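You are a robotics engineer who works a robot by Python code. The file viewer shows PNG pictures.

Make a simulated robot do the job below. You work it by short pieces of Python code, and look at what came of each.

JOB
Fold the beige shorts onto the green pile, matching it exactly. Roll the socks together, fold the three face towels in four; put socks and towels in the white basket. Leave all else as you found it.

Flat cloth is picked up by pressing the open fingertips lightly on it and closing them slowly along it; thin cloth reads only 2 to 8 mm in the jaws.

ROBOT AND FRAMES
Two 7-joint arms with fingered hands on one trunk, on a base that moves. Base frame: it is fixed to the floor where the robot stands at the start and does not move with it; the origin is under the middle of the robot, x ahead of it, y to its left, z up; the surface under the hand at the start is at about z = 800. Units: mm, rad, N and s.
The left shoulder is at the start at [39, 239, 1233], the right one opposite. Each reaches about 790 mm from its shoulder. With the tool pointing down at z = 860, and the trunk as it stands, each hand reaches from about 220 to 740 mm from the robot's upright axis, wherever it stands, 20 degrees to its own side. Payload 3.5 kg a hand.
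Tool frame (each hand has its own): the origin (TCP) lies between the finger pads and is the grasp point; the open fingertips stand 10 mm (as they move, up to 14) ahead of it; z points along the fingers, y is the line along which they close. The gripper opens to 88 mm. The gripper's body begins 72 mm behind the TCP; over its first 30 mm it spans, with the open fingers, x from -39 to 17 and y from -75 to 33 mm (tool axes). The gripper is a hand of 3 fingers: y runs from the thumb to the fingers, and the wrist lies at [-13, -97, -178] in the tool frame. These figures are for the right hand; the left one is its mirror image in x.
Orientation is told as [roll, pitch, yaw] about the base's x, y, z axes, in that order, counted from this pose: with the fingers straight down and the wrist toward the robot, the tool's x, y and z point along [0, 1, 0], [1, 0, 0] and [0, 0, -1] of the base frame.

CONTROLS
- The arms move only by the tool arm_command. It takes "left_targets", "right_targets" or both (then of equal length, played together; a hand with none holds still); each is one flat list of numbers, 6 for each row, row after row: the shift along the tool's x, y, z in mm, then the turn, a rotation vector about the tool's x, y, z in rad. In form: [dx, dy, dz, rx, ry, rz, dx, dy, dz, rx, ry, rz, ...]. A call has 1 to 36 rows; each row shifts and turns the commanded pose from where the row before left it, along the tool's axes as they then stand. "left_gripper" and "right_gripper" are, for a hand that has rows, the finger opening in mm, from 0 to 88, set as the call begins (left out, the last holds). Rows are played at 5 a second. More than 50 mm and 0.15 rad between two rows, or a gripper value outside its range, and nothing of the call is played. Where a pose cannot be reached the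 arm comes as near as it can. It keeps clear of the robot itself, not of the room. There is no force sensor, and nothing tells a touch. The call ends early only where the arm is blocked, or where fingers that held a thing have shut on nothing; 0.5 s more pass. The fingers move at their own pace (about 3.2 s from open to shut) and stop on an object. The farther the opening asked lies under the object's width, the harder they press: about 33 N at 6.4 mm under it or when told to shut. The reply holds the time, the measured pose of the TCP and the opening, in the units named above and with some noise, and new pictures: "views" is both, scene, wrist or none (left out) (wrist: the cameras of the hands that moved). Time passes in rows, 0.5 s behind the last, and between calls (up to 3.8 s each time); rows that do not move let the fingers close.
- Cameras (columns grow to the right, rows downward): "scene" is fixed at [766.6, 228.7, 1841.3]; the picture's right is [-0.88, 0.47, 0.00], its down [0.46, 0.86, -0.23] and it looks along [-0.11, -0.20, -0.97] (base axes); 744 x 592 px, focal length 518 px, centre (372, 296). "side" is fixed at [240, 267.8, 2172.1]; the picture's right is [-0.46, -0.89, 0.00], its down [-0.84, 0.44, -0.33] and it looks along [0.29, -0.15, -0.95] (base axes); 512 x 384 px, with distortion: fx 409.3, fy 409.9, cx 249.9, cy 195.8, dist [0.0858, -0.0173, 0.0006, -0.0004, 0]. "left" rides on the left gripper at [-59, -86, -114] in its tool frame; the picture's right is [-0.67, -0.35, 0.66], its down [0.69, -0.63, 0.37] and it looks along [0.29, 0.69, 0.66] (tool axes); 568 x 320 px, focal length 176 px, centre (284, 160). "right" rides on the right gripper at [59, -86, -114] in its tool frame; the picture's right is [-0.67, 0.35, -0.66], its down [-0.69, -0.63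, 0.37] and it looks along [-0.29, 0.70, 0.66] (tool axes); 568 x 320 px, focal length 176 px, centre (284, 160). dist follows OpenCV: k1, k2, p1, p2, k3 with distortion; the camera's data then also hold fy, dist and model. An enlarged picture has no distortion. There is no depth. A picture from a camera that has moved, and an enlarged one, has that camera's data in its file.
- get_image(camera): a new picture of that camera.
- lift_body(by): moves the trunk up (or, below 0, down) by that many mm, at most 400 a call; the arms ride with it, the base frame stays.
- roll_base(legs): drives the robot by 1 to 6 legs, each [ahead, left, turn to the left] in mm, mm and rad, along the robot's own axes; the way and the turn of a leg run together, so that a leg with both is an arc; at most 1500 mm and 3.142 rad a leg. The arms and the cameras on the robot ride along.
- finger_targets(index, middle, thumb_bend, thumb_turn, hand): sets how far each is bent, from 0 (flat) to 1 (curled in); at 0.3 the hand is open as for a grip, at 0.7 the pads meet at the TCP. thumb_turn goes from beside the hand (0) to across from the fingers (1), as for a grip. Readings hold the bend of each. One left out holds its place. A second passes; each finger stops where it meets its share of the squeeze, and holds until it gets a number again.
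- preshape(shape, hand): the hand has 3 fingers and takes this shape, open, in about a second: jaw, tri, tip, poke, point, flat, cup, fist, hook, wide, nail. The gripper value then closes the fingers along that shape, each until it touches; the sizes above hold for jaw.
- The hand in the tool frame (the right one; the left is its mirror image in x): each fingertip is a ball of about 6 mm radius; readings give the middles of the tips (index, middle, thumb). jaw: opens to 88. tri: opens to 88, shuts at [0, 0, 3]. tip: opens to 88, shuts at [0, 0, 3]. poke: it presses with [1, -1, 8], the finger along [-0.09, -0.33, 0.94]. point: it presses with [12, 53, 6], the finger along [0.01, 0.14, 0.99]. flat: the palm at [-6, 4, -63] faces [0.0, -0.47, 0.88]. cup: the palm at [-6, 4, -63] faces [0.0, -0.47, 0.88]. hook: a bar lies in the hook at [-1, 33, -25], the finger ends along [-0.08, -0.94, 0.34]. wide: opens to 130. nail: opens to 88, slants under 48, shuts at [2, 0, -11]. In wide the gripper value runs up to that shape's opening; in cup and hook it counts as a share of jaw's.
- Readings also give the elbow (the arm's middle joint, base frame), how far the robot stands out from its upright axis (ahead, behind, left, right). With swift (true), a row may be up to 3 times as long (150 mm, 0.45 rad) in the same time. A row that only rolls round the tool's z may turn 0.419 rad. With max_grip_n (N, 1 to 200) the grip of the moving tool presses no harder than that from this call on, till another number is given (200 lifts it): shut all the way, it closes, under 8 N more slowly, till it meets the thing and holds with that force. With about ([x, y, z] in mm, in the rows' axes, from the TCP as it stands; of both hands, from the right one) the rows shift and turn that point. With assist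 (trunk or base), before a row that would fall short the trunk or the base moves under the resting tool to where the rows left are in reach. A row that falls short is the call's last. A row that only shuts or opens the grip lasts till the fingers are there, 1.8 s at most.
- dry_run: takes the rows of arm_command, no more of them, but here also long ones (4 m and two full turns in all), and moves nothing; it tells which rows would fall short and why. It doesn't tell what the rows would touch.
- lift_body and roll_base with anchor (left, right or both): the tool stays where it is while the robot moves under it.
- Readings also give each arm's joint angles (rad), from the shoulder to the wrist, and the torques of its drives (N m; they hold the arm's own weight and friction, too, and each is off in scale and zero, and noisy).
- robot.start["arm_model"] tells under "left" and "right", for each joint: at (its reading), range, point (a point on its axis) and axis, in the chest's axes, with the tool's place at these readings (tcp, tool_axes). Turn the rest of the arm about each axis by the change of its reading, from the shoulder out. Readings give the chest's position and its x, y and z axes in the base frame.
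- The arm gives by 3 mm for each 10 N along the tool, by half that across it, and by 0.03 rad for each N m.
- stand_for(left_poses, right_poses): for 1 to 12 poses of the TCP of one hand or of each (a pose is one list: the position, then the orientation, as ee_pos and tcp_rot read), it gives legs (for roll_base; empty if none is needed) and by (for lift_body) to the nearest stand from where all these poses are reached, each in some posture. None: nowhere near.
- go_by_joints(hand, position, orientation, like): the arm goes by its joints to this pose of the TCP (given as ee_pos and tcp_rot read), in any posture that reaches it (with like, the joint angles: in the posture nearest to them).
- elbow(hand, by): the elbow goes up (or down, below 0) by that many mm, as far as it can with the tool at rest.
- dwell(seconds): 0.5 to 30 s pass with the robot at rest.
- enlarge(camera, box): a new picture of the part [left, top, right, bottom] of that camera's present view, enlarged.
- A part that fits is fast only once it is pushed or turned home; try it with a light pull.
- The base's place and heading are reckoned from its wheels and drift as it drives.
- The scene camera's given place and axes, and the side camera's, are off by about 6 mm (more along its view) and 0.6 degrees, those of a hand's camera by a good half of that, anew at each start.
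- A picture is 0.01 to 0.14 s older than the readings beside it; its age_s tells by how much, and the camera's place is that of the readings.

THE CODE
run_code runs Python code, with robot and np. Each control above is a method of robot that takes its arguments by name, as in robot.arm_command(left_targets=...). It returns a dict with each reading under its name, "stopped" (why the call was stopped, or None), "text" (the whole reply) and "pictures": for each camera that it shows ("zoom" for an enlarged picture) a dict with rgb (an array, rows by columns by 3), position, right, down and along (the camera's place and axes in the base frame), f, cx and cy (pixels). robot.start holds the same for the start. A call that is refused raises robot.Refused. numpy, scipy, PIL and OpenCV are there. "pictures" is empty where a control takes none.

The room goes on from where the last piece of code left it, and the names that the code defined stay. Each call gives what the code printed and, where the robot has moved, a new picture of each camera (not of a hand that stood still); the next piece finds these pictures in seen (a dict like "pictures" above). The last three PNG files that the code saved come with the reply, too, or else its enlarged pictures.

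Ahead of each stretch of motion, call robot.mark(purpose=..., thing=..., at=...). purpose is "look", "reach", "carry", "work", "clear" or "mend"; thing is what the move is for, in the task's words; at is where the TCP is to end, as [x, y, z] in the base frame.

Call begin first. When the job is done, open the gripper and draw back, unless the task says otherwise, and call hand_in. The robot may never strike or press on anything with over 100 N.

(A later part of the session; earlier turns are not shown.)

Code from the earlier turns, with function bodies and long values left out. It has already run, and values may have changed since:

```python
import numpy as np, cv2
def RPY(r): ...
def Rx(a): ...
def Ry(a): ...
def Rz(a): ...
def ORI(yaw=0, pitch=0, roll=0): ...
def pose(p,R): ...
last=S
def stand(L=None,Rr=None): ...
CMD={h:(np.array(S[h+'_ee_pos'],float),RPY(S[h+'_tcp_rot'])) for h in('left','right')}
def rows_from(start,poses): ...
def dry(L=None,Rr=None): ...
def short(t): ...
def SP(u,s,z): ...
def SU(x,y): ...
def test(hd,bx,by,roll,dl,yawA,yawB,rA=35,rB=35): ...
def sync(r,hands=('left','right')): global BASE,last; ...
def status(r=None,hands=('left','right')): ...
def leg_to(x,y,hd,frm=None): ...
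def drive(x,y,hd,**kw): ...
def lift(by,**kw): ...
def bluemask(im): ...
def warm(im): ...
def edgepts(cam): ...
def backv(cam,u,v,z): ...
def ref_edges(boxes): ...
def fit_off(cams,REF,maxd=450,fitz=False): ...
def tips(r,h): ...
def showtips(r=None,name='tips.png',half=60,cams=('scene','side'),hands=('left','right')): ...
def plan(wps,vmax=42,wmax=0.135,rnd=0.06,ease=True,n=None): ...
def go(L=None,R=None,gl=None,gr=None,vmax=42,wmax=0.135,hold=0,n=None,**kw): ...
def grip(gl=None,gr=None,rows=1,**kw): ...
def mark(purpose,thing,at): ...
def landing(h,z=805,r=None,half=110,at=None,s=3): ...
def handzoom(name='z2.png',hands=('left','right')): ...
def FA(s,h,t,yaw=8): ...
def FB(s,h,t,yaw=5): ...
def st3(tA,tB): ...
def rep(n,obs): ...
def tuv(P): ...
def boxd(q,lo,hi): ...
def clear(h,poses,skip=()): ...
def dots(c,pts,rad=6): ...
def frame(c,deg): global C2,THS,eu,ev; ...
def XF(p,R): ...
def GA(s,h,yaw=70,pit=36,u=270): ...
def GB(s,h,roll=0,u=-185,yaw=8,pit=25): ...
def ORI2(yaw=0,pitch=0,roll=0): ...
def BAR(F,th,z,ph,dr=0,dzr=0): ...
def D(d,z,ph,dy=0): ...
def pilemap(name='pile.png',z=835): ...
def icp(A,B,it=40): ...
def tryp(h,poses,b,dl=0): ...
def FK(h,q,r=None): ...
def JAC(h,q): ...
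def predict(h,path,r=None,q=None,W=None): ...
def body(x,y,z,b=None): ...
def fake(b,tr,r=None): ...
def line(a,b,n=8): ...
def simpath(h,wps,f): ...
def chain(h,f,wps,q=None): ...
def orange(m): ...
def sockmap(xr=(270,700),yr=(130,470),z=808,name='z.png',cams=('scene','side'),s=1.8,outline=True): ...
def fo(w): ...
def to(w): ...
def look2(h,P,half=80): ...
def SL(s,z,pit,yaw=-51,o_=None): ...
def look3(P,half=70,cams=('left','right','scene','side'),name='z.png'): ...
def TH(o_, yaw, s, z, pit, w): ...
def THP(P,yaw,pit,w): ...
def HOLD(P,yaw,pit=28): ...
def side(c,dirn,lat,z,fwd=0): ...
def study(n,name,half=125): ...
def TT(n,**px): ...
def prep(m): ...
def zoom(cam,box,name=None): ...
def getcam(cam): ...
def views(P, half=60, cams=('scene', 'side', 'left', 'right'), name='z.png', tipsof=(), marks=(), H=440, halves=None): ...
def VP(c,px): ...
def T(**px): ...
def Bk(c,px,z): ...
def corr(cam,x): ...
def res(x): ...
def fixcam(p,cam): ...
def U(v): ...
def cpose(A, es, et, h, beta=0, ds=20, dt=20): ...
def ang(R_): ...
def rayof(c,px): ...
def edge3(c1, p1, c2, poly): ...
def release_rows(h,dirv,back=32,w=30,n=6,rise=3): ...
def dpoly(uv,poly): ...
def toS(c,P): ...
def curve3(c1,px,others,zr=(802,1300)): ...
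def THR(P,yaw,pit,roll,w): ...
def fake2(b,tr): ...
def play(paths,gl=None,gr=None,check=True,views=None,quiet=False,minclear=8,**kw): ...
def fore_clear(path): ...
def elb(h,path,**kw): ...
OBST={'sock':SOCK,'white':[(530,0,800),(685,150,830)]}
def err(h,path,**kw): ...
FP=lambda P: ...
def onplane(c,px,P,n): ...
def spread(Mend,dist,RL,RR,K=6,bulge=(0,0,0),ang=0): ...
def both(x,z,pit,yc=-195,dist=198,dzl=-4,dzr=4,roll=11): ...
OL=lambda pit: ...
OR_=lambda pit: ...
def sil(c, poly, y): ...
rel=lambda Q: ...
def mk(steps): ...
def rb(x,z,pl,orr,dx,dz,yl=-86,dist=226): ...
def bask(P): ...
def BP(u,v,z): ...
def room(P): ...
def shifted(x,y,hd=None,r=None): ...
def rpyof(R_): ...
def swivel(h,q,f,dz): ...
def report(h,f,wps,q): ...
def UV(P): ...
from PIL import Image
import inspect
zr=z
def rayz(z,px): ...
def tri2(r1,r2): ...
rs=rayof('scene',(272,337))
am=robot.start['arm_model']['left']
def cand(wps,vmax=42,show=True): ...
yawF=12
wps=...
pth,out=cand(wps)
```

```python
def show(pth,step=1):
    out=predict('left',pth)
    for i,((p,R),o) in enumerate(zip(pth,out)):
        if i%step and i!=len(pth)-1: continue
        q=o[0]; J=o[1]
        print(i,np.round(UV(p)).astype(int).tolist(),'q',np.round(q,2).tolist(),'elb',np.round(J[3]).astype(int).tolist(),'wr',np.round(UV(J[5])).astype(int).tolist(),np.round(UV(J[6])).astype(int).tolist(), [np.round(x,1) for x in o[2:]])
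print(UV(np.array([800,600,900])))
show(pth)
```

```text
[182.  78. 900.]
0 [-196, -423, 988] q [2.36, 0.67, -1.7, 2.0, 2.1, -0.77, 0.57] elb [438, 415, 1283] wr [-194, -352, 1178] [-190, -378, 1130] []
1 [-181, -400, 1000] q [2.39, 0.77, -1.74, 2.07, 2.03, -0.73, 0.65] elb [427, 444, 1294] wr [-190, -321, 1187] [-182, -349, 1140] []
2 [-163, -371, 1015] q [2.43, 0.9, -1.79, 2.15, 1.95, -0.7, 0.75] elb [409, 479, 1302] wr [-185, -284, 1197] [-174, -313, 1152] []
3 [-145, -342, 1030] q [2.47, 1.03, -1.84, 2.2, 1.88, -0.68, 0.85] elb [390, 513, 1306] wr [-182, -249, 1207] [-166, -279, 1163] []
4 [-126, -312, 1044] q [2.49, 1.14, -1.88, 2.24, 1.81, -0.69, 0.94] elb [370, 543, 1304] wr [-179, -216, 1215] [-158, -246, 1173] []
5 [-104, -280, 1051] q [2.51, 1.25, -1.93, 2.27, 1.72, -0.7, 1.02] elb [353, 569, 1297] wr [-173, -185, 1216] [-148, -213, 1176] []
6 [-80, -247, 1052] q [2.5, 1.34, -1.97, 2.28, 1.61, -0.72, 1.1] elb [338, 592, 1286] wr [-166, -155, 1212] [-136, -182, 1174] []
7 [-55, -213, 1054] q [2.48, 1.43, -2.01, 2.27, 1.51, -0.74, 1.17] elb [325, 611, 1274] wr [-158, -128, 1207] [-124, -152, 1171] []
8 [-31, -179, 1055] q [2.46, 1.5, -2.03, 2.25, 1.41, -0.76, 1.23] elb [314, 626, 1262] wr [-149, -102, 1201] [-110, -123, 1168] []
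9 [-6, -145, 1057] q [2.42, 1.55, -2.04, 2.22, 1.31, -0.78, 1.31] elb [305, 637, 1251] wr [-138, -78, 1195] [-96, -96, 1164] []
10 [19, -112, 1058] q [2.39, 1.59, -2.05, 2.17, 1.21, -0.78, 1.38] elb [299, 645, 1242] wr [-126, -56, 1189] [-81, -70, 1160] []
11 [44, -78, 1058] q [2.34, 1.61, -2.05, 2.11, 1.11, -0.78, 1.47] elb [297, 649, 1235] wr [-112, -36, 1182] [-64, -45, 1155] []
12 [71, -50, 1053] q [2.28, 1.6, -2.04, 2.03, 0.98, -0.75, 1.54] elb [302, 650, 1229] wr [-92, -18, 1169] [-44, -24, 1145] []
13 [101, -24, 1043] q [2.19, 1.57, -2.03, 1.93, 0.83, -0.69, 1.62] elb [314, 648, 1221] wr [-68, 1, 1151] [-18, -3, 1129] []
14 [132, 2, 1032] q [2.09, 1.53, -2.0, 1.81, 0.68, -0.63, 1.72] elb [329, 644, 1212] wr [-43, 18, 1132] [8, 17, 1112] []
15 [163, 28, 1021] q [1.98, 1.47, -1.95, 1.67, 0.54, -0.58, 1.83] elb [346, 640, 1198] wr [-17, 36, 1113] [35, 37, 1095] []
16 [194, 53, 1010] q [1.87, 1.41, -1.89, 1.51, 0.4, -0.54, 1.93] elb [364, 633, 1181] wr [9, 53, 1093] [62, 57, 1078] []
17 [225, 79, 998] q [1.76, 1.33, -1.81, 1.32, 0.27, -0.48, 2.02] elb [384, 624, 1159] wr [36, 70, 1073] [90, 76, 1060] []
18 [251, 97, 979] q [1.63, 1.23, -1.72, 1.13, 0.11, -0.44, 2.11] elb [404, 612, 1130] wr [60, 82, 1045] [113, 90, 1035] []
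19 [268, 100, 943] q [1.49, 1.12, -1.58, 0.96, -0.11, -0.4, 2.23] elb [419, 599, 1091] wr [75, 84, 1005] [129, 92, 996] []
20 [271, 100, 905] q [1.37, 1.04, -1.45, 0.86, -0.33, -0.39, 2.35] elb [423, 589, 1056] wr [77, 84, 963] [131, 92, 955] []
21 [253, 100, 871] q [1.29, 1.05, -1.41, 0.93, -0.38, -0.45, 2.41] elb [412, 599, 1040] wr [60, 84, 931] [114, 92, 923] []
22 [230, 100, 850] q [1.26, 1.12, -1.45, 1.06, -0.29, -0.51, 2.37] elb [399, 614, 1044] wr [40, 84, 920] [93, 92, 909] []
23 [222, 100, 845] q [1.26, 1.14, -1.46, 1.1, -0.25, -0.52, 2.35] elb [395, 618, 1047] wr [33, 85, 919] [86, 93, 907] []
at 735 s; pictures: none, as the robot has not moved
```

```python
yawF=6; vY=104
wps=[(np.array([560,170,1020]),ORI(-58,2,0)),(np.array([690,340,1035]),ORI(-28,18,0)),(np.array([780,490,1030]),ORI(-6,32,0)),(BP(235,vY-12,1005),ORI(yawF,42,0)),(BP(268,vY,960),ORI(yawF,46,0))]
pthA=plan({'left':wps},45,0.135)['left']
show(pthA); print(elb('left',pthA),err('left',pthA))
wpsB=[(BP(280,vY,915),ORI(yawF,46,0)),(BP(268,vY,875),ORI(yawF,41,0)),(BP(246,vY,847),ORI(yawF,30,0))]
pthB=[]
prev=pthA[-1]
for w in wpsB:
    pthB+=line(prev,w); prev=w
show(pthA+pthB,2); print(elb('left',pthA+pthB),err('left',pthA+pthB))
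```

```text
0 [-192, -424, 987] q [2.35, 0.67, -1.69, 1.99, 2.1, -0.78, 0.56] elb [440, 415, 1281] wr [-190, -352, 1177] [-186, -379, 1129] []
1 [-167, -403, 995] q [2.35, 0.76, -1.73, 2.02, 2.06, -0.75, 0.58] elb [435, 444, 1282] wr [-173, -324, 1182] [-167, -352, 1135] []
2 [-133, -376, 1005] q [2.34, 0.88, -1.76, 2.04, 2.01, -0.72, 0.61] elb [426, 478, 1281] wr [-152, -289, 1187] [-141, -318, 1142] []
3 [-100, -349, 1015] q [2.33, 0.98, -1.8, 2.04, 1.96, -0.7, 0.63] elb [417, 507, 1278] wr [-132, -255, 1192] [-117, -286, 1148] []
4 [-69, -319, 1021] q [2.32, 1.07, -1.84, 2.04, 1.89, -0.66, 0.67] elb [404, 534, 1273] wr [-116, -221, 1193] [-97, -251, 1151] []
5 [-40, -286, 1025] q [2.31, 1.16, -1.88, 2.04, 1.79, -0.63, 0.72] elb [392, 557, 1268] wr [-104, -187, 1190] [-81, -217, 1150] []
6 [-11, -253, 1028] q [2.29, 1.24, -1.91, 2.03, 1.68, -0.6, 0.79] elb [379, 577, 1260] wr [-92, -154, 1186] [-64, -183, 1148] []
7 [17, -220, 1031] q [2.27, 1.3, -1.93, 2.0, 1.57, -0.57, 0.86] elb [370, 593, 1252] wr [-80, -125, 1181] [-47, -152, 1146] []
8 [46, -186, 1034] q [2.23, 1.36, -1.94, 1.95, 1.45, -0.54, 0.94] elb [362, 606, 1243] wr [-68, -96, 1176] [-31, -121, 1143] []
9 [72, -151, 1034] q [2.18, 1.4, -1.93, 1.91, 1.31, -0.52, 1.04] elb [355, 617, 1233] wr [-57, -70, 1167] [-16, -91, 1138] []
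10 [98, -115, 1033] q [2.11, 1.44, -1.9, 1.86, 1.14, -0.5, 1.17] elb [351, 627, 1221] wr [-47, -43, 1157] [-2, -61, 1130] []
11 [122, -79, 1032] q [2.03, 1.46, -1.85, 1.8, 0.98, -0.5, 1.3] elb [349, 634, 1209] wr [-35, -19, 1145] [13, -33, 1122] []
12 [147, -42, 1030] q [1.93, 1.46, -1.79, 1.72, 0.82, -0.49, 1.43] elb [350, 638, 1195] wr [-21, 5, 1133] [29, -6, 1112] []
13 [171, -6, 1025] q [1.83, 1.45, -1.72, 1.62, 0.67, -0.46, 1.53] elb [354, 641, 1180] wr [-6, 29, 1118] [46, 22, 1100] []
14 [195, 31, 1017] q [1.72, 1.42, -1.64, 1.49, 0.52, -0.42, 1.62] elb [361, 641, 1163] wr [12, 54, 1101] [65, 51, 1086] []
15 [219, 66, 1009] q [1.6, 1.37, -1.54, 1.35, 0.36, -0.37, 1.7] elb [371, 639, 1142] wr [30, 79, 1084] [84, 78, 1071] []
16 [243, 92, 992] q [1.46, 1.28, -1.39, 1.16, 0.16, -0.31, 1.78] elb [386, 631, 1109] wr [51, 98, 1056] [105, 100, 1046] []
17 [262, 102, 968] q [1.33, 1.16, -1.19, 0.98, -0.07, -0.22, 1.82] elb [400, 616, 1071] wr [67, 106, 1024] [122, 108, 1017] []
18 [268, 104, 960] q [1.29, 1.11, -1.11, 0.92, -0.15, -0.19, 1.82] elb [405, 610, 1058] wr [72, 108, 1014] [127, 110, 1007] []
('elbow end', [405.0, 610.0, 1058.0], 'q', [1.29, 1.11, -1.11, 0.92, -0.15, -0.19, 1.82], 'min clear', [('wallL', (43, 14, 'elbow')), ('basket', (96, 18, 'w'))]) 0.4
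0 [-192, -424, 987] q [2.35, 0.67, -1.69, 1.99, 2.1, -0.78, 0.56] elb [440, 415, 1281] wr [-190, -352, 1177] [-186, -379, 1129] []
2 [-133, -376, 1005] q [2.34, 0.88, -1.76, 2.04, 2.01, -0.72, 0.61] elb [426, 478, 1281] wr [-152, -289, 1187] [-141, -318, 1142] []
4 [-69, -319, 1021] q [2.32, 1.07, -1.84, 2.04, 1.89, -0.66, 0.67] elb [404, 534, 1273] wr [-116, -221, 1193] [-97, -251, 1151] []
6 [-11, -253, 1028] q [2.29, 1.24, -1.91, 2.03, 1.68, -0.6, 0.79] elb [379, 577, 1260] wr [-92, -154, 1186] [-64, -183, 1148] []
8 [46, -186, 1034] q [2.23, 1.36, -1.94, 1.95, 1.45, -0.54, 0.94] elb [362, 606, 1243] wr [-68, -96, 1176] [-31, -121, 1143] []
10 [98, -115, 1033] q [2.11, 1.44, -1.9, 1.86, 1.14, -0.5, 1.17] elb [351, 627, 1221] wr [-47, -43, 1157] [-2, -61, 1130] []
12 [147, -42, 1030] q [1.93, 1.46, -1.79, 1.72, 0.82, -0.49, 1.43] elb [350, 638, 1195] wr [-21, 5, 1133] [29, -6, 1112] []
14 [195, 31, 1017] q [1.72, 1.42, -1.64, 1.49, 0.52, -0.42, 1.62] elb [361, 641, 1163] wr [12, 54, 1101] [65, 51, 1086] []
16 [243, 92, 992] q [1.46, 1.28, -1.39, 1.16, 0.16, -0.31, 1.78] elb [386, 631, 1109] wr [51, 98, 1056] [105, 100, 1046] []
18 [268, 104, 960] q [1.29, 1.11, -1.11, 0.92, -0.15, -0.19, 1.82] elb [405, 610, 1058] wr [72, 108, 1014] [127, 110, 1007] []
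20 [271, 104, 949] q [1.26, 1.08, -1.06, 0.87, -0.21, -0.16, 1.82] elb [408, 604, 1047] wr [75, 108, 1003] [130, 111, 996] []
22 [274, 104, 937] q [1.23, 1.03, -1.0, 0.82, -0.28, -0.13, 1.81] elb [412, 598, 1036] wr [78, 108, 991] [133, 110, 985] []
24 [277, 104, 926] q [1.21, 0.98, -0.92, 0.76, -0.35, -0.1, 1.79] elb [416, 589, 1025] wr [81, 108, 980] [136, 110, 973] []
26 [280, 104, 915] q [1.19, 0.93, -0.83, 0.7, -0.42, -0.05, 1.75] elb [420, 579, 1014] wr [84, 108, 969] [139, 110, 962] []
28 [277, 104, 905] q [1.19, 0.94, -0.87, 0.7, -0.4, -0.06, 1.77] elb [419, 581, 1013] wr [83, 108, 963] [137, 111, 955] []
30 [274, 104, 895] q [1.19, 0.94, -0.91, 0.71, -0.38, -0.06, 1.78] elb [418, 582, 1013] wr [81, 108, 957] [135, 111, 948] []
32 [271, 104, 885] q [1.19, 0.94, -0.95, 0.71, -0.35, -0.07, 1.79] elb [418, 582, 1013] wr [79, 108, 952] [133, 111, 941] []
34 [268, 104, 875] q [1.19, 0.95, -0.99, 0.7, -0.33, -0.07, 1.8] elb [418, 582, 1013] wr [78, 108, 946] [132, 111, 934] []
36 [262, 104, 868] q [1.24, 0.99, -1.17, 0.73, -0.22, -0.09, 1.85] elb [418, 587, 1026] wr [76, 109, 948] [129, 111, 934] []
38 [257, 104, 861] q [1.3, 1.02, -1.33, 0.76, -0.12, -0.09, 1.89] elb [420, 589, 1038] wr [74, 109, 950] [127, 111, 933] []
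40 [251, 104, 854] q [1.36, 1.03, -1.49, 0.77, -0.03, -0.09, 1.91] elb [422, 590, 1050] wr [73, 109, 951] [125, 111, 932] []
42 [246, 104, 847] q [1.42, 1.04, -1.64, 0.78, 0.06, -0.08, 1.94] elb [425, 588, 1061] wr [73, 109, 953] [123, 111, 931] []
('elbow end', [425.0, 588.0, 1061.0], 'q', [1.42, 1.04, -1.64, 0.78, 0.06, -0.08, 1.94], 'min clear', [('basket', (34, 34, 'fore2')), ('wallL', (43, 14, 'elbow'))]) 0.4
at 735 s; pictures: none, as the robot has not moved
```

```python
print(dry(L=pthA))
mark('carry','yellow face towel',BP(246,vY,847))
play({'left':pthA},gl=0,max_grip_n=15)
print(UV(np.array(last['left_ee_pos'])), last['left_joint angles'])
views(BP(265,vY,890),130,cams=('side','left'),name='v1.png',tipsof=('left',),H=500)
```

```text
every row is in reach
left fingertips at the last pose, as now bent (base frame): [[887.0, 628.0, 957.0], [886.0, 642.0, 956.0], [867.0, 634.0, 938.0]]
t 739.0 stopped None base [100.0, 163.1, 0.011] chest [135.8, 163.9, 1090.7]
left [884.3, 634.9, 957.9] err [ 0.1  3.7 -2.1] rpy [ -0.1 -45.7   6.2] w 1.0 elbow [402.0, 614.0, 1058.0] tips [[-5.0, -1.4, 1.8], [7.4, 2.8, 5.6], [14.0, -20.8, 0.0]]
[268. 108. 958.] [1.281, 1.122, -1.098, 0.927, -0.093, -0.185, 1.754]
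at 739 s; pictures: scene, left, side, v1.png
```

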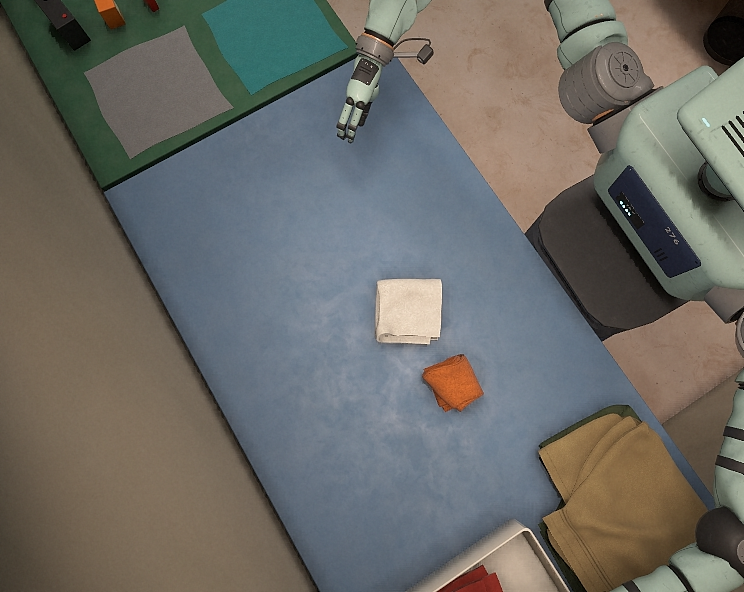

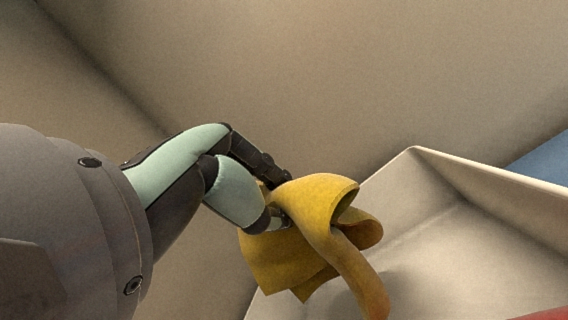

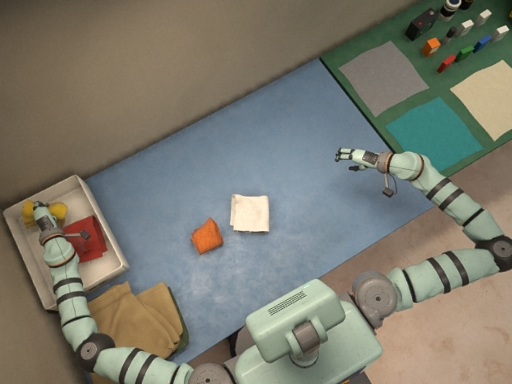

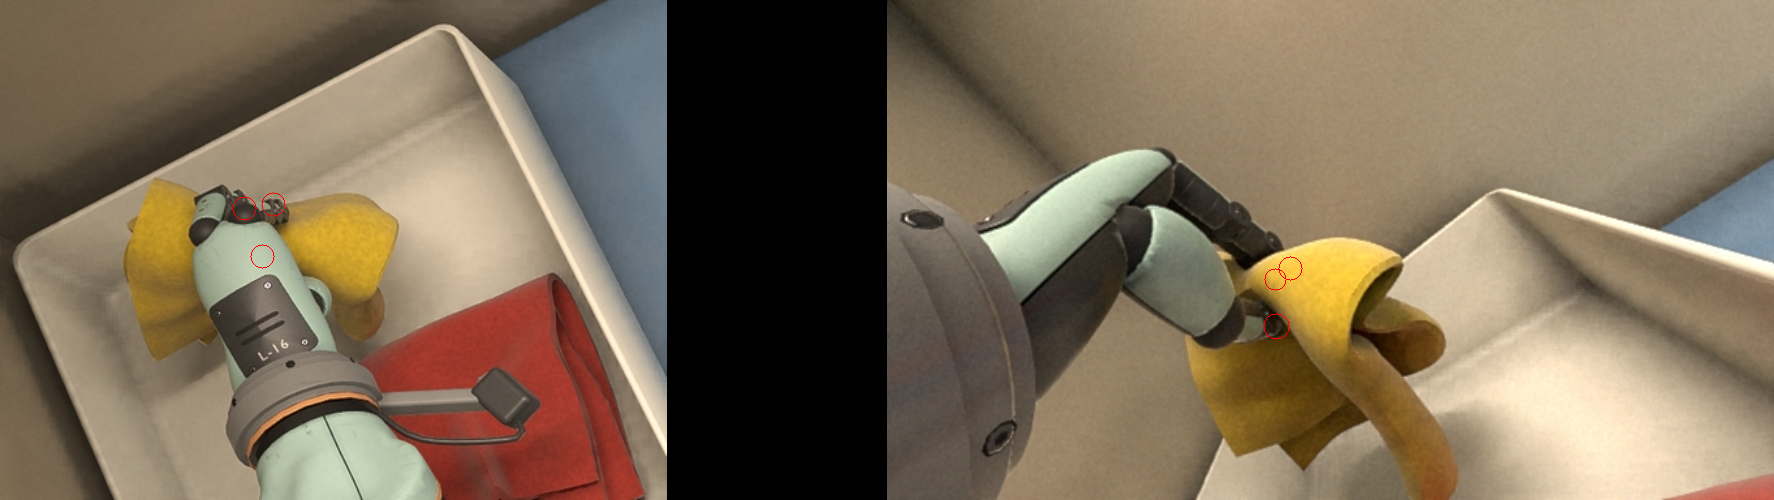

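```python
def TU_(**k):
    P,e=T(**k); return np.round(UV(P)).tolist(),e
print('L4',TU_(side=(160,358),left=(1237,457)))
print('L3',TU_(side=(215,340),left=(1305,470)))
print('Rloop',TU_(side=(398,220),left=(1402,258)))
for z_ in (860,880,900,920): print(z_,'Lf',UV(Bk('side',(155,178),z_)),'Rt',UV(Bk('side',(372,340),z_)))
views(BP(265,vY-30,880),90,cams=('side','left'),name='v1.png',tipsof=('left',),H=500)
r=robot.get_image(camera='left'); Image.fromarray(r['pictures']['left']['rgb']).resize((1704,960),Image.LANCZOS).save('v2.png')
print(r['left_fingertips'] if 'left_fingertips' in r else r.keys())
```

```text
L4 ([253.0, 196.0, 903.0], [2.5, 2.5])
L3 ([263.0, 178.0, 871.0], [2.2, 2.2])
Rloop ([239.0, 58.0, 937.0], [0.4, 0.4])
860 Lf [367. 177. 860.] Rt [224. 113. 860.]
880 Lf [356. 171. 880.] Rt [215. 107. 880.]
900 Lf [344. 165. 900.] Rt [206. 102. 900.]
920 Lf [333. 159. 920.] Rt [196.  97. 920.]
dict_keys(['stopped', 'text', 'taken', 'pictures'])
at 739 s; pictures: v1.png, v2.png
```

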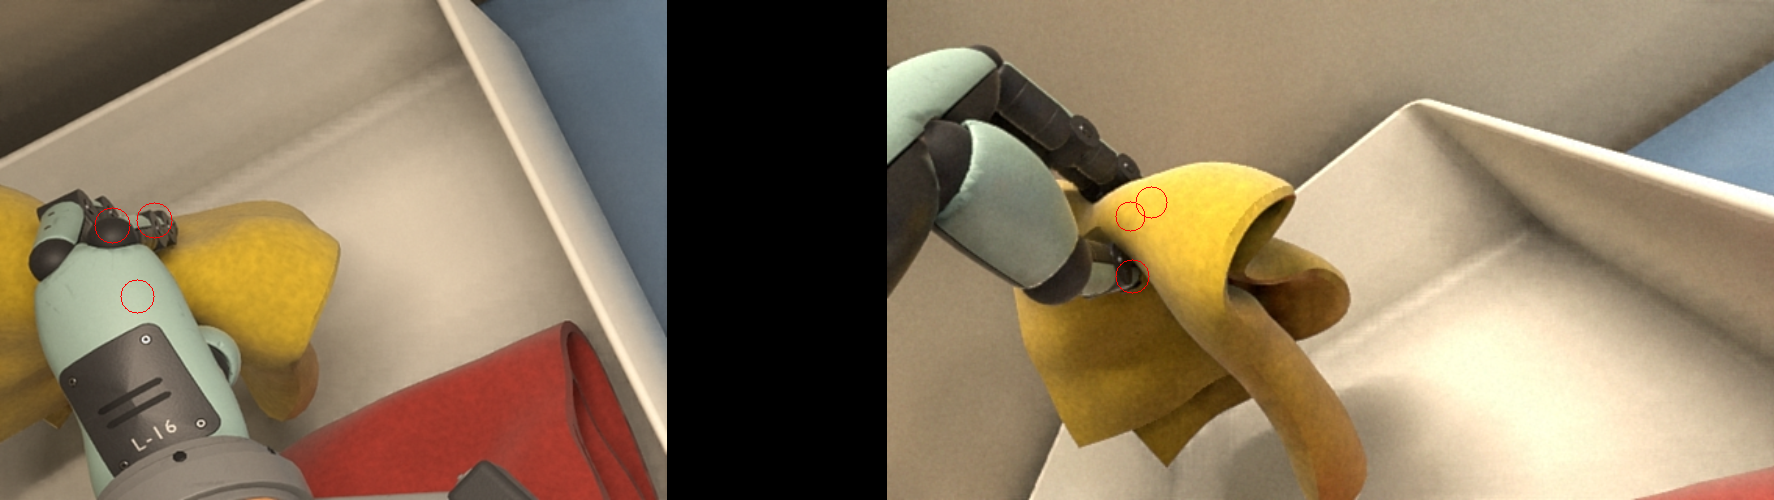

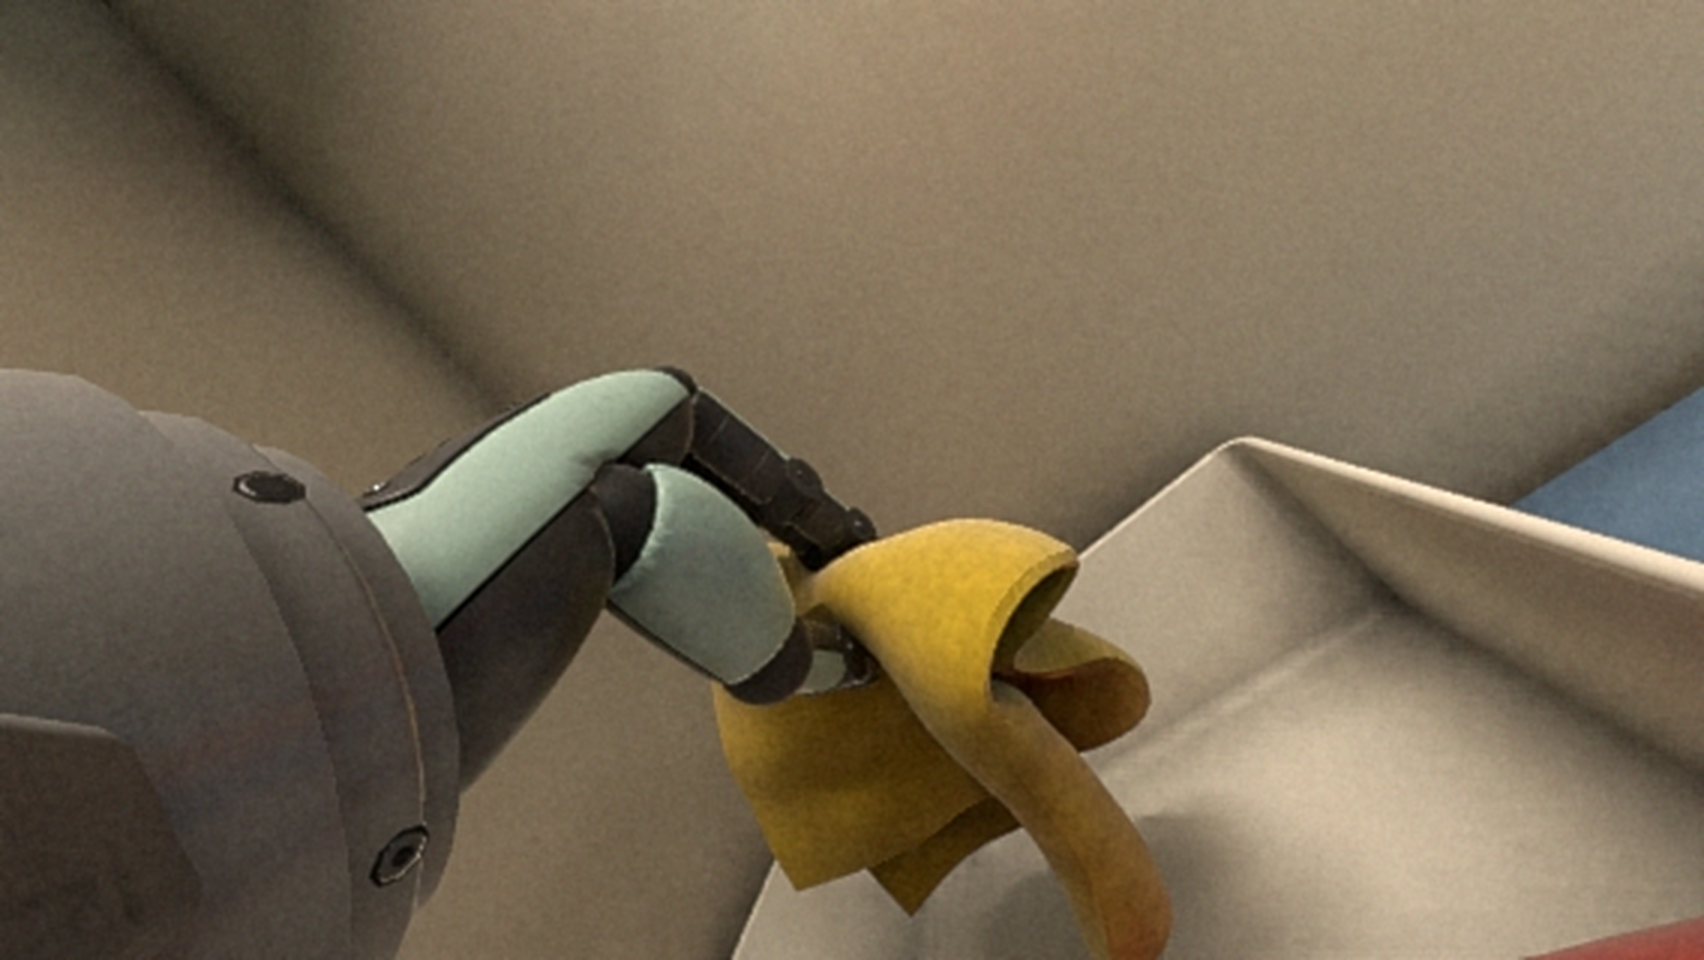

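```python
print('thumb-side right tip',TU_(side=(295,405),left=(1335,490)))
print('loop right top',TU_(side=(338,245),left=(1293,192)))
print('loop right low',TU_(side=(300,352),left=(1228,300)))
for nm,px in [('fingerR',(1350,292)),('fingerR2',(1290,338)),('thumbR',(1335,499)),('hemmid',(1240,378))]:
    o,d=rayof('left',px)
    print(nm,[np.round(UV(o+d*s)).astype(int).tolist() for s in (130,150,170,190,210,230)])
print([l for l in last['text'].split('\n') if 'allow' in l or 'bend' in l])
```

```text
thumb-side right tip ([227.0, 108.0, 871.0], [1.9, 1.9])
loop right top ([239.0, 58.0, 937.0], [0.5, 0.5])
loop right low ([211.0, 82.0, 937.0], [1.1, 1.1])
fingerR [[237, 67, 908], [254, 70, 897], [271, 74, 887], [287, 78, 876], [304, 81, 865], [320, 85, 855]]
fingerR2 [[232, 86, 909], [248, 93, 899], [264, 99, 889], [280, 106, 878], [296, 112, 868], [311, 119, 858]]
thumbR [[210, 96, 889], [222, 104, 875], [234, 112, 862], [247, 120, 848], [259, 129, 835], [271, 137, 821]]
hemmid [[226, 102, 912], [241, 111, 902], [256, 120, 892], [270, 129, 882], [285, 138, 872], [300, 147, 862]]
['left_bend: [0.72, 0.69, 0.6, 1.0]', 'right_bend: [0.52, 0.52, 0.54, 1.0]', "left joints allow a turn about the tool's z of: [0.698, -1.745]"]
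at 739 s; pictures: none, as the robot has not moved
```

```python
from scipy.spatial.transform import Rotation as Ro
def RZ(d): return Ro.from_euler('z',d,degrees=True).as_matrix()
def RY(d): return Ro.from_euler('y',d,degrees=True).as_matrix()
pc,Rc=CMD['left']
pm=np.array(last['left_ee_pos'])
ptsY={'loopR':BP(225,70,940),'loopL':BP(290,170,960),'thR':BP(227,108,871),'L3':BP(263,178,871),'L4':BP(253,196,903),'fR':BP(285,80,878),'fL':BP(335,160,915)}
def ORY(pit,tz=-22,yw=14):
    # pitch about the basket's v axis after squaring
    R0=RZ(yw)@Rc@RZ(tz)
    return RZ(3.5)@RY(-(pit-46))@RZ(-3.5)@R0
for tz,yw in [(-25,13),(-20,16),(-15,20),(0,30)]:
    Rn=ORY(46,tz,yw)
    print(tz,yw,{k:np.round(RZ(-3.5)@Rn@Rc.T@(P-pm)).astype(int).tolist() for k,P in ptsY.items()},'cam',np.round(RZ(-3.5)@Rn@np.array([-59,-86,-114])),'wr',np.round(RZ(-3.5)@Rn@np.array([13,-97,-178])))
```

```text
-25 13 {'loopR': [-17, -58, -4], 'loopL': [-12, 62, -18], 'thR': [-25, -45, -81], 'L3': [-28, 30, -104], 'L4': [-49, 49, -79], 'fR': [38, -37, -68], 'fL': [37, 64, -59]} cam [ -91. -118.   41.] wr [-178.  -80.   56.]
-20 16 {'loopR': [-17, -57, -7], 'loopL': [-12, 63, -14], 'thR': [-27, -40, -83], 'L3': [-30, 37, -101], 'L4': [-50, 54, -75], 'fR': [36, -33, -71], 'fL': [37, 67, -56]} cam [ -91. -120.   36.] wr [-178.  -82.   55.]
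-15 20 {'loopR': [-17, -57, -10], 'loopL': [-13, 64, -10], 'thR': [-28, -35, -85], 'L3': [-32, 42, -98], 'L4': [-53, 58, -70], 'fR': [35, -28, -73], 'fL': [35, 71, -52]} cam [ -89. -123.   30.] wr [-176.  -86.   54.]
0 30 {'loopR': [-19, -54, -18], 'loopL': [-12, 65, 2], 'thR': [-36, -20, -87], 'L3': [-40, 58, -87], 'L4': [-57, 69, -55], 'fR': [28, -16, -80], 'fL': [32, 79, -43]} cam [ -88. -126.   17.] wr [-172.  -94.   54.]
at 739 s; pictures: none, as the robot has not moved
```

```python
def RYl(pit): return ORY(pit,-20,15)
vY=105
for uu in (300,310,320):
    pth=plan({'left':[(BP(uu,vY,922),RYl(48))]},20,0.1)['left']
    print(uu,elb('left',pth),err('left',pth),clear('left',pth))
wps=[(BP(310,vY,922),RYl(48)),(BP(308,vY,900),RYl(47)),(BP(270,vY,888),RYl(44)),(BP(235,vY,868),RYl(37)),(BP(205,vY,858),RYl(30))]
pth=plan({'left':wps},15,0.1)['left']
show(pth,2); print(elb('left',pth),err('left',pth),clear('left',pth)); print(dry(L=pth))
```

```text
300 ('elbow end', [458.0, 521.0, 1017.0], 'q', [1.32, 0.73, -0.87, 0.54, -0.14, -0.67, 2.07], 'min clear', [('basket', (40, 7, 'w')), ('wallL', (72, 0, 'fore0'))]) 0.1 (40, 7, 'wrist', 'basket')
310 ('elbow end', [478.0, 475.0, 1032.0], 'q', [1.45, 0.59, -0.99, 0.17, -0.27, -0.47, 2.18], 'min clear', [('basket', (40, 7, 'w')), ('wallL', (72, 0, 'fore0'))]) 0.8 (40, 7, 'wrist', 'basket')
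320 ('elbow end', [437.0, 545.0, 994.0], 'q', [1.24, 0.69, -0.48, 0.64, -0.19, -0.66, 1.69], 'min clear', [('basket', (46, 6, 'w')), ('wallL', (72, 0, 'fore0'))]) 30.5 (40, 7, 'wrist', 'basket')
0 [270, 104, 959] q [1.28, 1.1, -1.08, 0.92, -0.1, -0.21, 1.76] elb [406, 610, 1054] wr [74, 105, 1012] [128, 109, 1005] []
2 [282, 104, 947] q [1.26, 1.0, -1.0, 0.85, -0.08, -0.39, 1.83] elb [421, 589, 1036] wr [87, 80, 997] [141, 91, 991] []
4 [297, 105, 934] q [1.29, 0.85, -0.92, 0.68, -0.11, -0.54, 1.94] elb [443, 553, 1022] wr [107, 51, 982] [158, 71, 976] []
6 [308, 105, 918] q [1.41, 0.62, -0.91, 0.26, -0.28, -0.5, 2.13] elb [474, 484, 1027] wr [127, 28, 968] [175, 55, 961] []
8 [298, 105, 897] q [1.46, 0.51, -0.97, 0.03, -0.42, -0.39, 2.27] elb [483, 449, 1028] wr [124, 19, 953] [172, 45, 945] []
10 [271, 105, 888] q [1.54, 0.34, -1.13, 0.03, -0.67, -0.19, 2.57] elb [488, 391, 1033] wr [136, -92, 965] [190, -85, 958] []
12 [245, 105, 874] q [1.66, 0.23, -0.74, 0.03, -1.6, -0.07, 3.0] elb [490, 350, 1069] wr [138, -177, 1015] [192, -185, 1010] []
14 [219, 105, 863] q [1.8, 0.14, -0.84, 0.03, -1.6, 0.0, 3.0] elb [483, 314, 1101] wr [130, -244, 1080] [182, -259, 1078] []
16 [205, 105, 858] q [2.33, 0.24, 0.4, 0.03, -0.54, 0.65, 0.43] elb [437, 319, 1268] wr [52, -275, 1376] [78, -296, 1420] []
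('elbow end', [437.0, 319.0, 1268.0], 'q', [2.33, 0.24, 0.4, 0.03, -0.54, 0.65, 0.43], 'min clear', [('basket', (21, 8, 'w')), ('wallL', (72, 0, 'fore0'))]) 837.8 (19, 10, 'wrist', 'basket')
every row is in reach
left fingertips at the last pose, as now bent (base frame): [[824.0, 625.0, 855.0], [821.0, 639.0, 853.0], [799.0, 629.0, 845.0]]
at 739 s; pictures: scene, side
```

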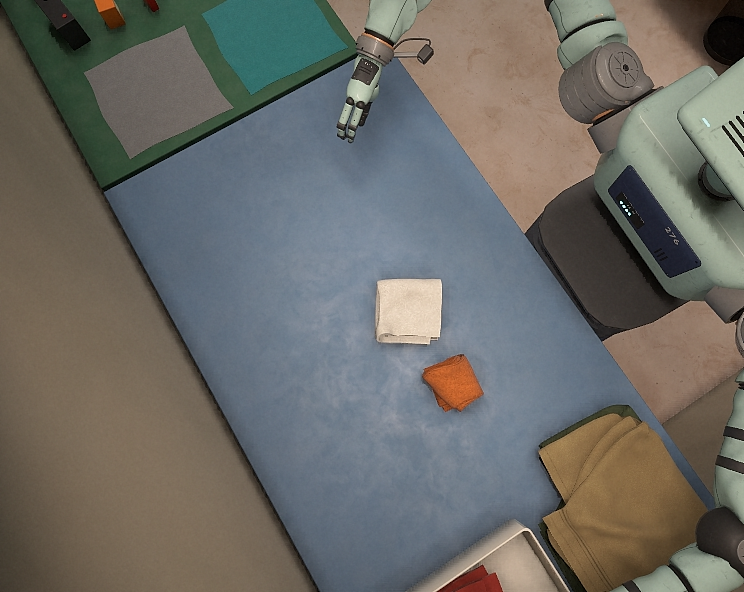

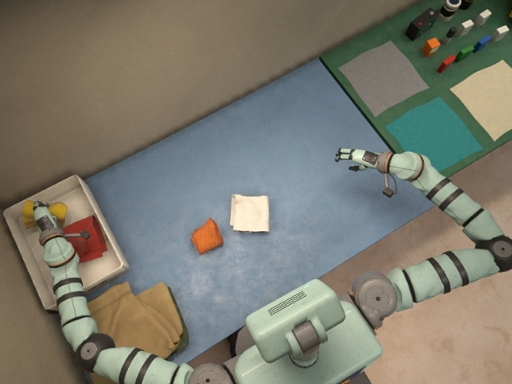

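```python
pth=plan({'left':[(BP(297,vY,921),RYl(48))]},14,0.09)['left']
print(elb('left',pth),err('left',pth),clear('left',pth))
play({'left':pth},gl=0,max_grip_n=8)
print(UV(np.array(last['left_ee_pos'])), last['left_joint angles'])
views(BP(285,vY,860),110,cams=('side','left'),name='v1.png',tipsof=('left',),H=500)
```

```text
('elbow end', [454.0, 527.0, 1014.0], 'q', [1.3, 0.75, -0.86, 0.59, -0.13, -0.7, 2.06], 'min clear', [('basket', (39, 7, 'w')), ('wallL', (72, 0, 'fore0'))]) 0.1 (39, 7, 'wrist', 'basket')
t 742.2 stopped None base [100.0, 163.1, 0.011] chest [136.3, 163.6, 1090.2]
left [913.0, 636.0, 920.7] err [-0.   2.1 -0.3] rpy [-21.5 -43.9  50.1] w 2.0 elbow [450.0, 534.0, 1016.0] tips [[-4.4, -4.0, 1.5], [8.9, 1.6, 4.9], [15.9, -23.7, -0.4]]
[297. 107. 921.] [1.299, 0.775, -0.892, 0.628, -0.086, -0.723, 2.075]
at 742 s; pictures: scene, left, side, v1.png
```

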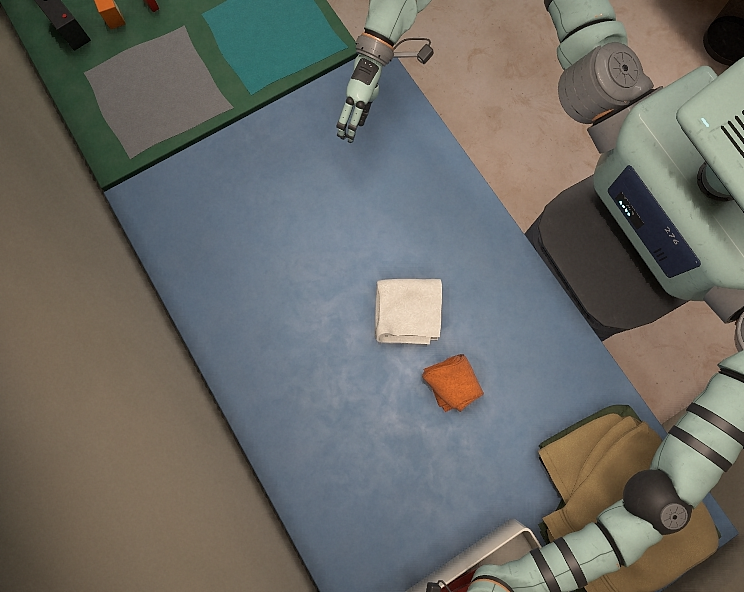

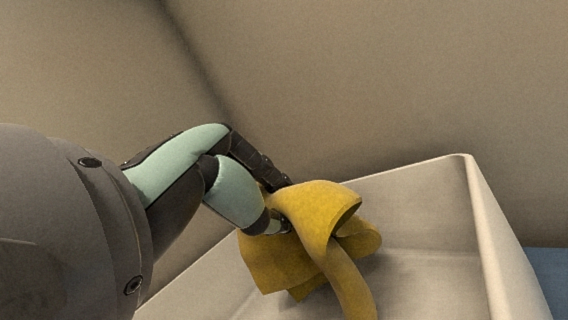

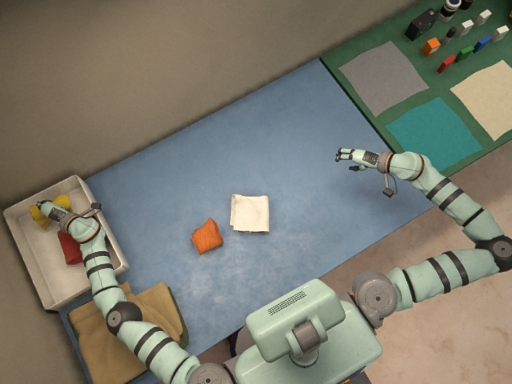

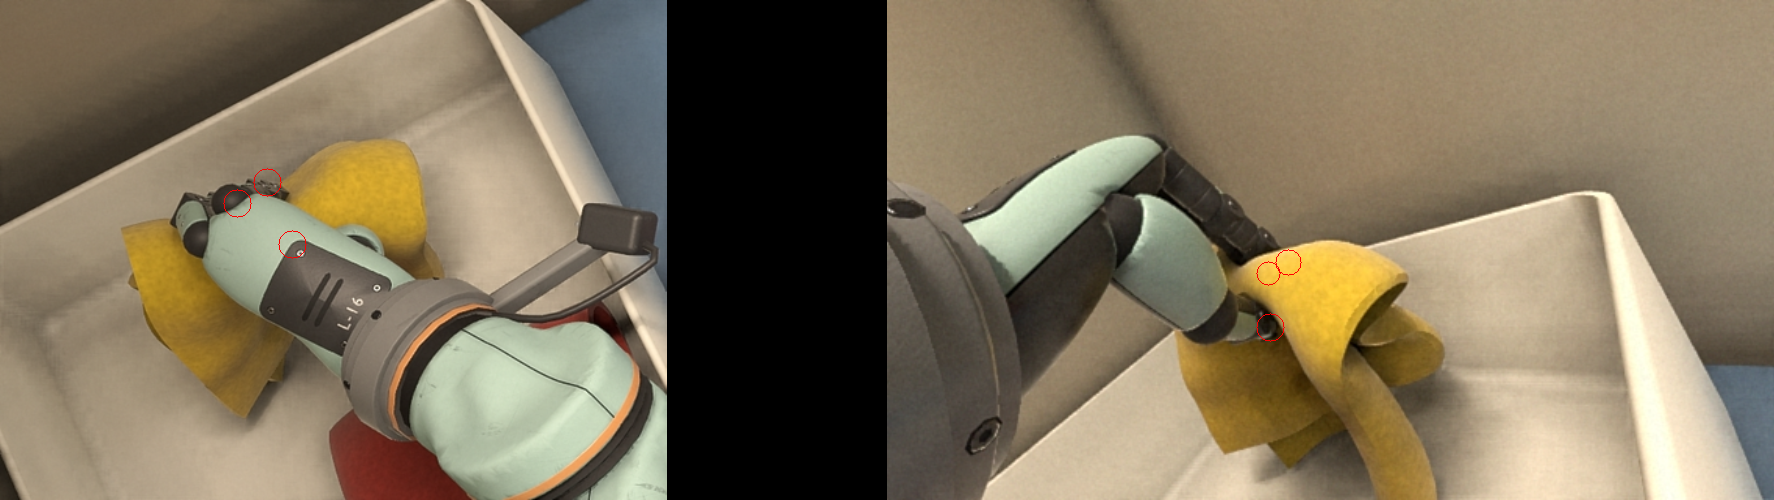

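```python
print('L4',TU_(side=(247,417),left=(1225,453)))
print('L3',TU_(side=(283,379),left=(1287,468)))
print('loopR',TU_(side=(414,152),left=(1406,275)))
for z_ in (840,860,880,900): print(z_,'Lf',UV(Bk('side',(122,228),z_)),'Lf2',UV(Bk('side',(129,283),z_)),'Rt',UV(Bk('side',(440,270),z_)))
for nm,px in [('fingerR',(1443,355)),('thumbR',(1405,499)),('hemmid',(1335,415))]:
    o,d=rayof('left',px)
    print(nm,[np.round(UV(o+d*s)).astype(int).tolist() for s in (130,150,170,190,210,230)])
r=robot.enlarge(camera='left',box=[220,170,420,320]); Image.fromarray(r['pictures']['zoom']['rgb']).resize((1136,852) if r['pictures']['zoom']['rgb'].shape[1]/r['pictures']['zoom']['rgb'].shape[0]<1.5 else (1136,640),Image.LANCZOS).save('v2.png')
```

```text
L4 ([250.0, 170.0, 841.0], [3.9, 3.9])
L3 ([269.0, 158.0, 815.0], [3.2, 3.2])
loopR ([285.0, 45.0, 909.0], [1.6, 1.6])
840 Lf [354. 185. 840.] Lf2 [329. 191. 840.] Rt [265.  73. 840.]
860 Lf [343. 178. 860.] Lf2 [318. 185. 860.] Rt [255.  68. 860.]
880 Lf [332. 172. 880.] Lf2 [307. 179. 880.] Rt [245.  64. 880.]
900 Lf [321. 166. 900.] Lf2 [296. 172. 900.] Rt [235.  59. 900.]
fingerR [[291, 49, 877], [304, 59, 865], [318, 68, 854], [331, 77, 842], [345, 86, 831], [358, 95, 819]]
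thumbR [[257, 61, 857], [265, 72, 843], [273, 82, 828], [281, 93, 813], [290, 104, 799], [298, 115, 784]]
hemmid [[262, 78, 877], [271, 91, 865], [280, 105, 853], [289, 118, 841], [299, 131, 830], [308, 145, 818]]
at 742 s; pictures: v2.png
```

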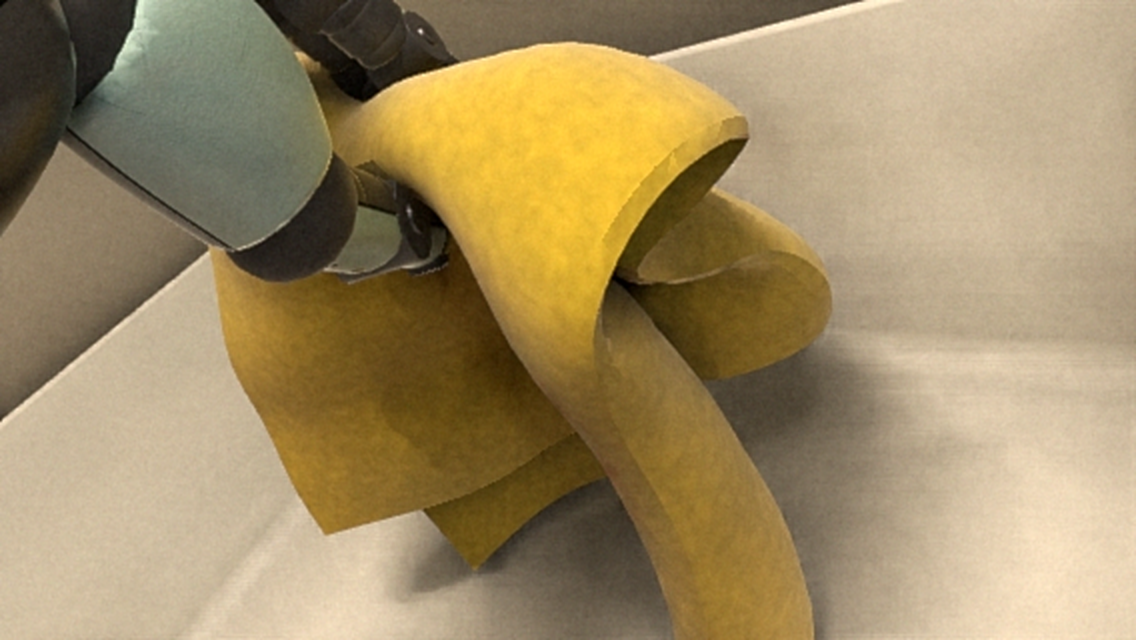

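```python
wps=[(BP(291,100,910),RYl(48)),(BP(265,93,898),RYl(46)),(BP(228,92,886),RYl(42))]
pth=plan({'left':wps},12,0.09)['left']
print(len(pth),elb('left',pth),err('left',pth),clear('left',pth))
play({'left':pth},gl=0,max_grip_n=8)
print(UV(np.array(last['left_ee_pos'])), last['left_joint angles'])
views(BP(250,vY,840),110,cams=('side','left'),name='v1.png',tipsof=('left',),H=500)
r=robot.enlarge(camera='left',box=[220,170,420,320]); Image.fromarray(r['pictures']['zoom']['rgb']).resize((1136,640),Image.LANCZOS).save('v2.png')
```

```text
9 ('elbow end', [399.0, 595.0, 988.0], 'q', [1.06, 0.95, -0.8, 1.17, 0.15, -1.07, 2.03], 'min clear', [('basket', (21, 8, 'w')), ('pile', (65, 8, 'fore2'))]) 0.3 (21, 8, 'wrist', 'basket')
t 744.8 stopped None base [100.0, 163.1, 0.011] chest [136.1, 163.7, 1090.1]
left [844.5, 618.1, 885.2] err [-0.5  1.4 -0.8] rpy [-15.9 -39.3  46.4] w 2.0 elbow [395.0, 598.0, 990.0] tips [[-3.7, -5.6, -0.1], [9.2, -0.4, 3.6], [16.1, -25.5, 0.0]]
[228.  93. 885.] [1.052, 0.962, -0.803, 1.189, 0.162, -1.077, 2.028]
at 745 s; pictures: scene, left, side, v1.png, v2.png
```

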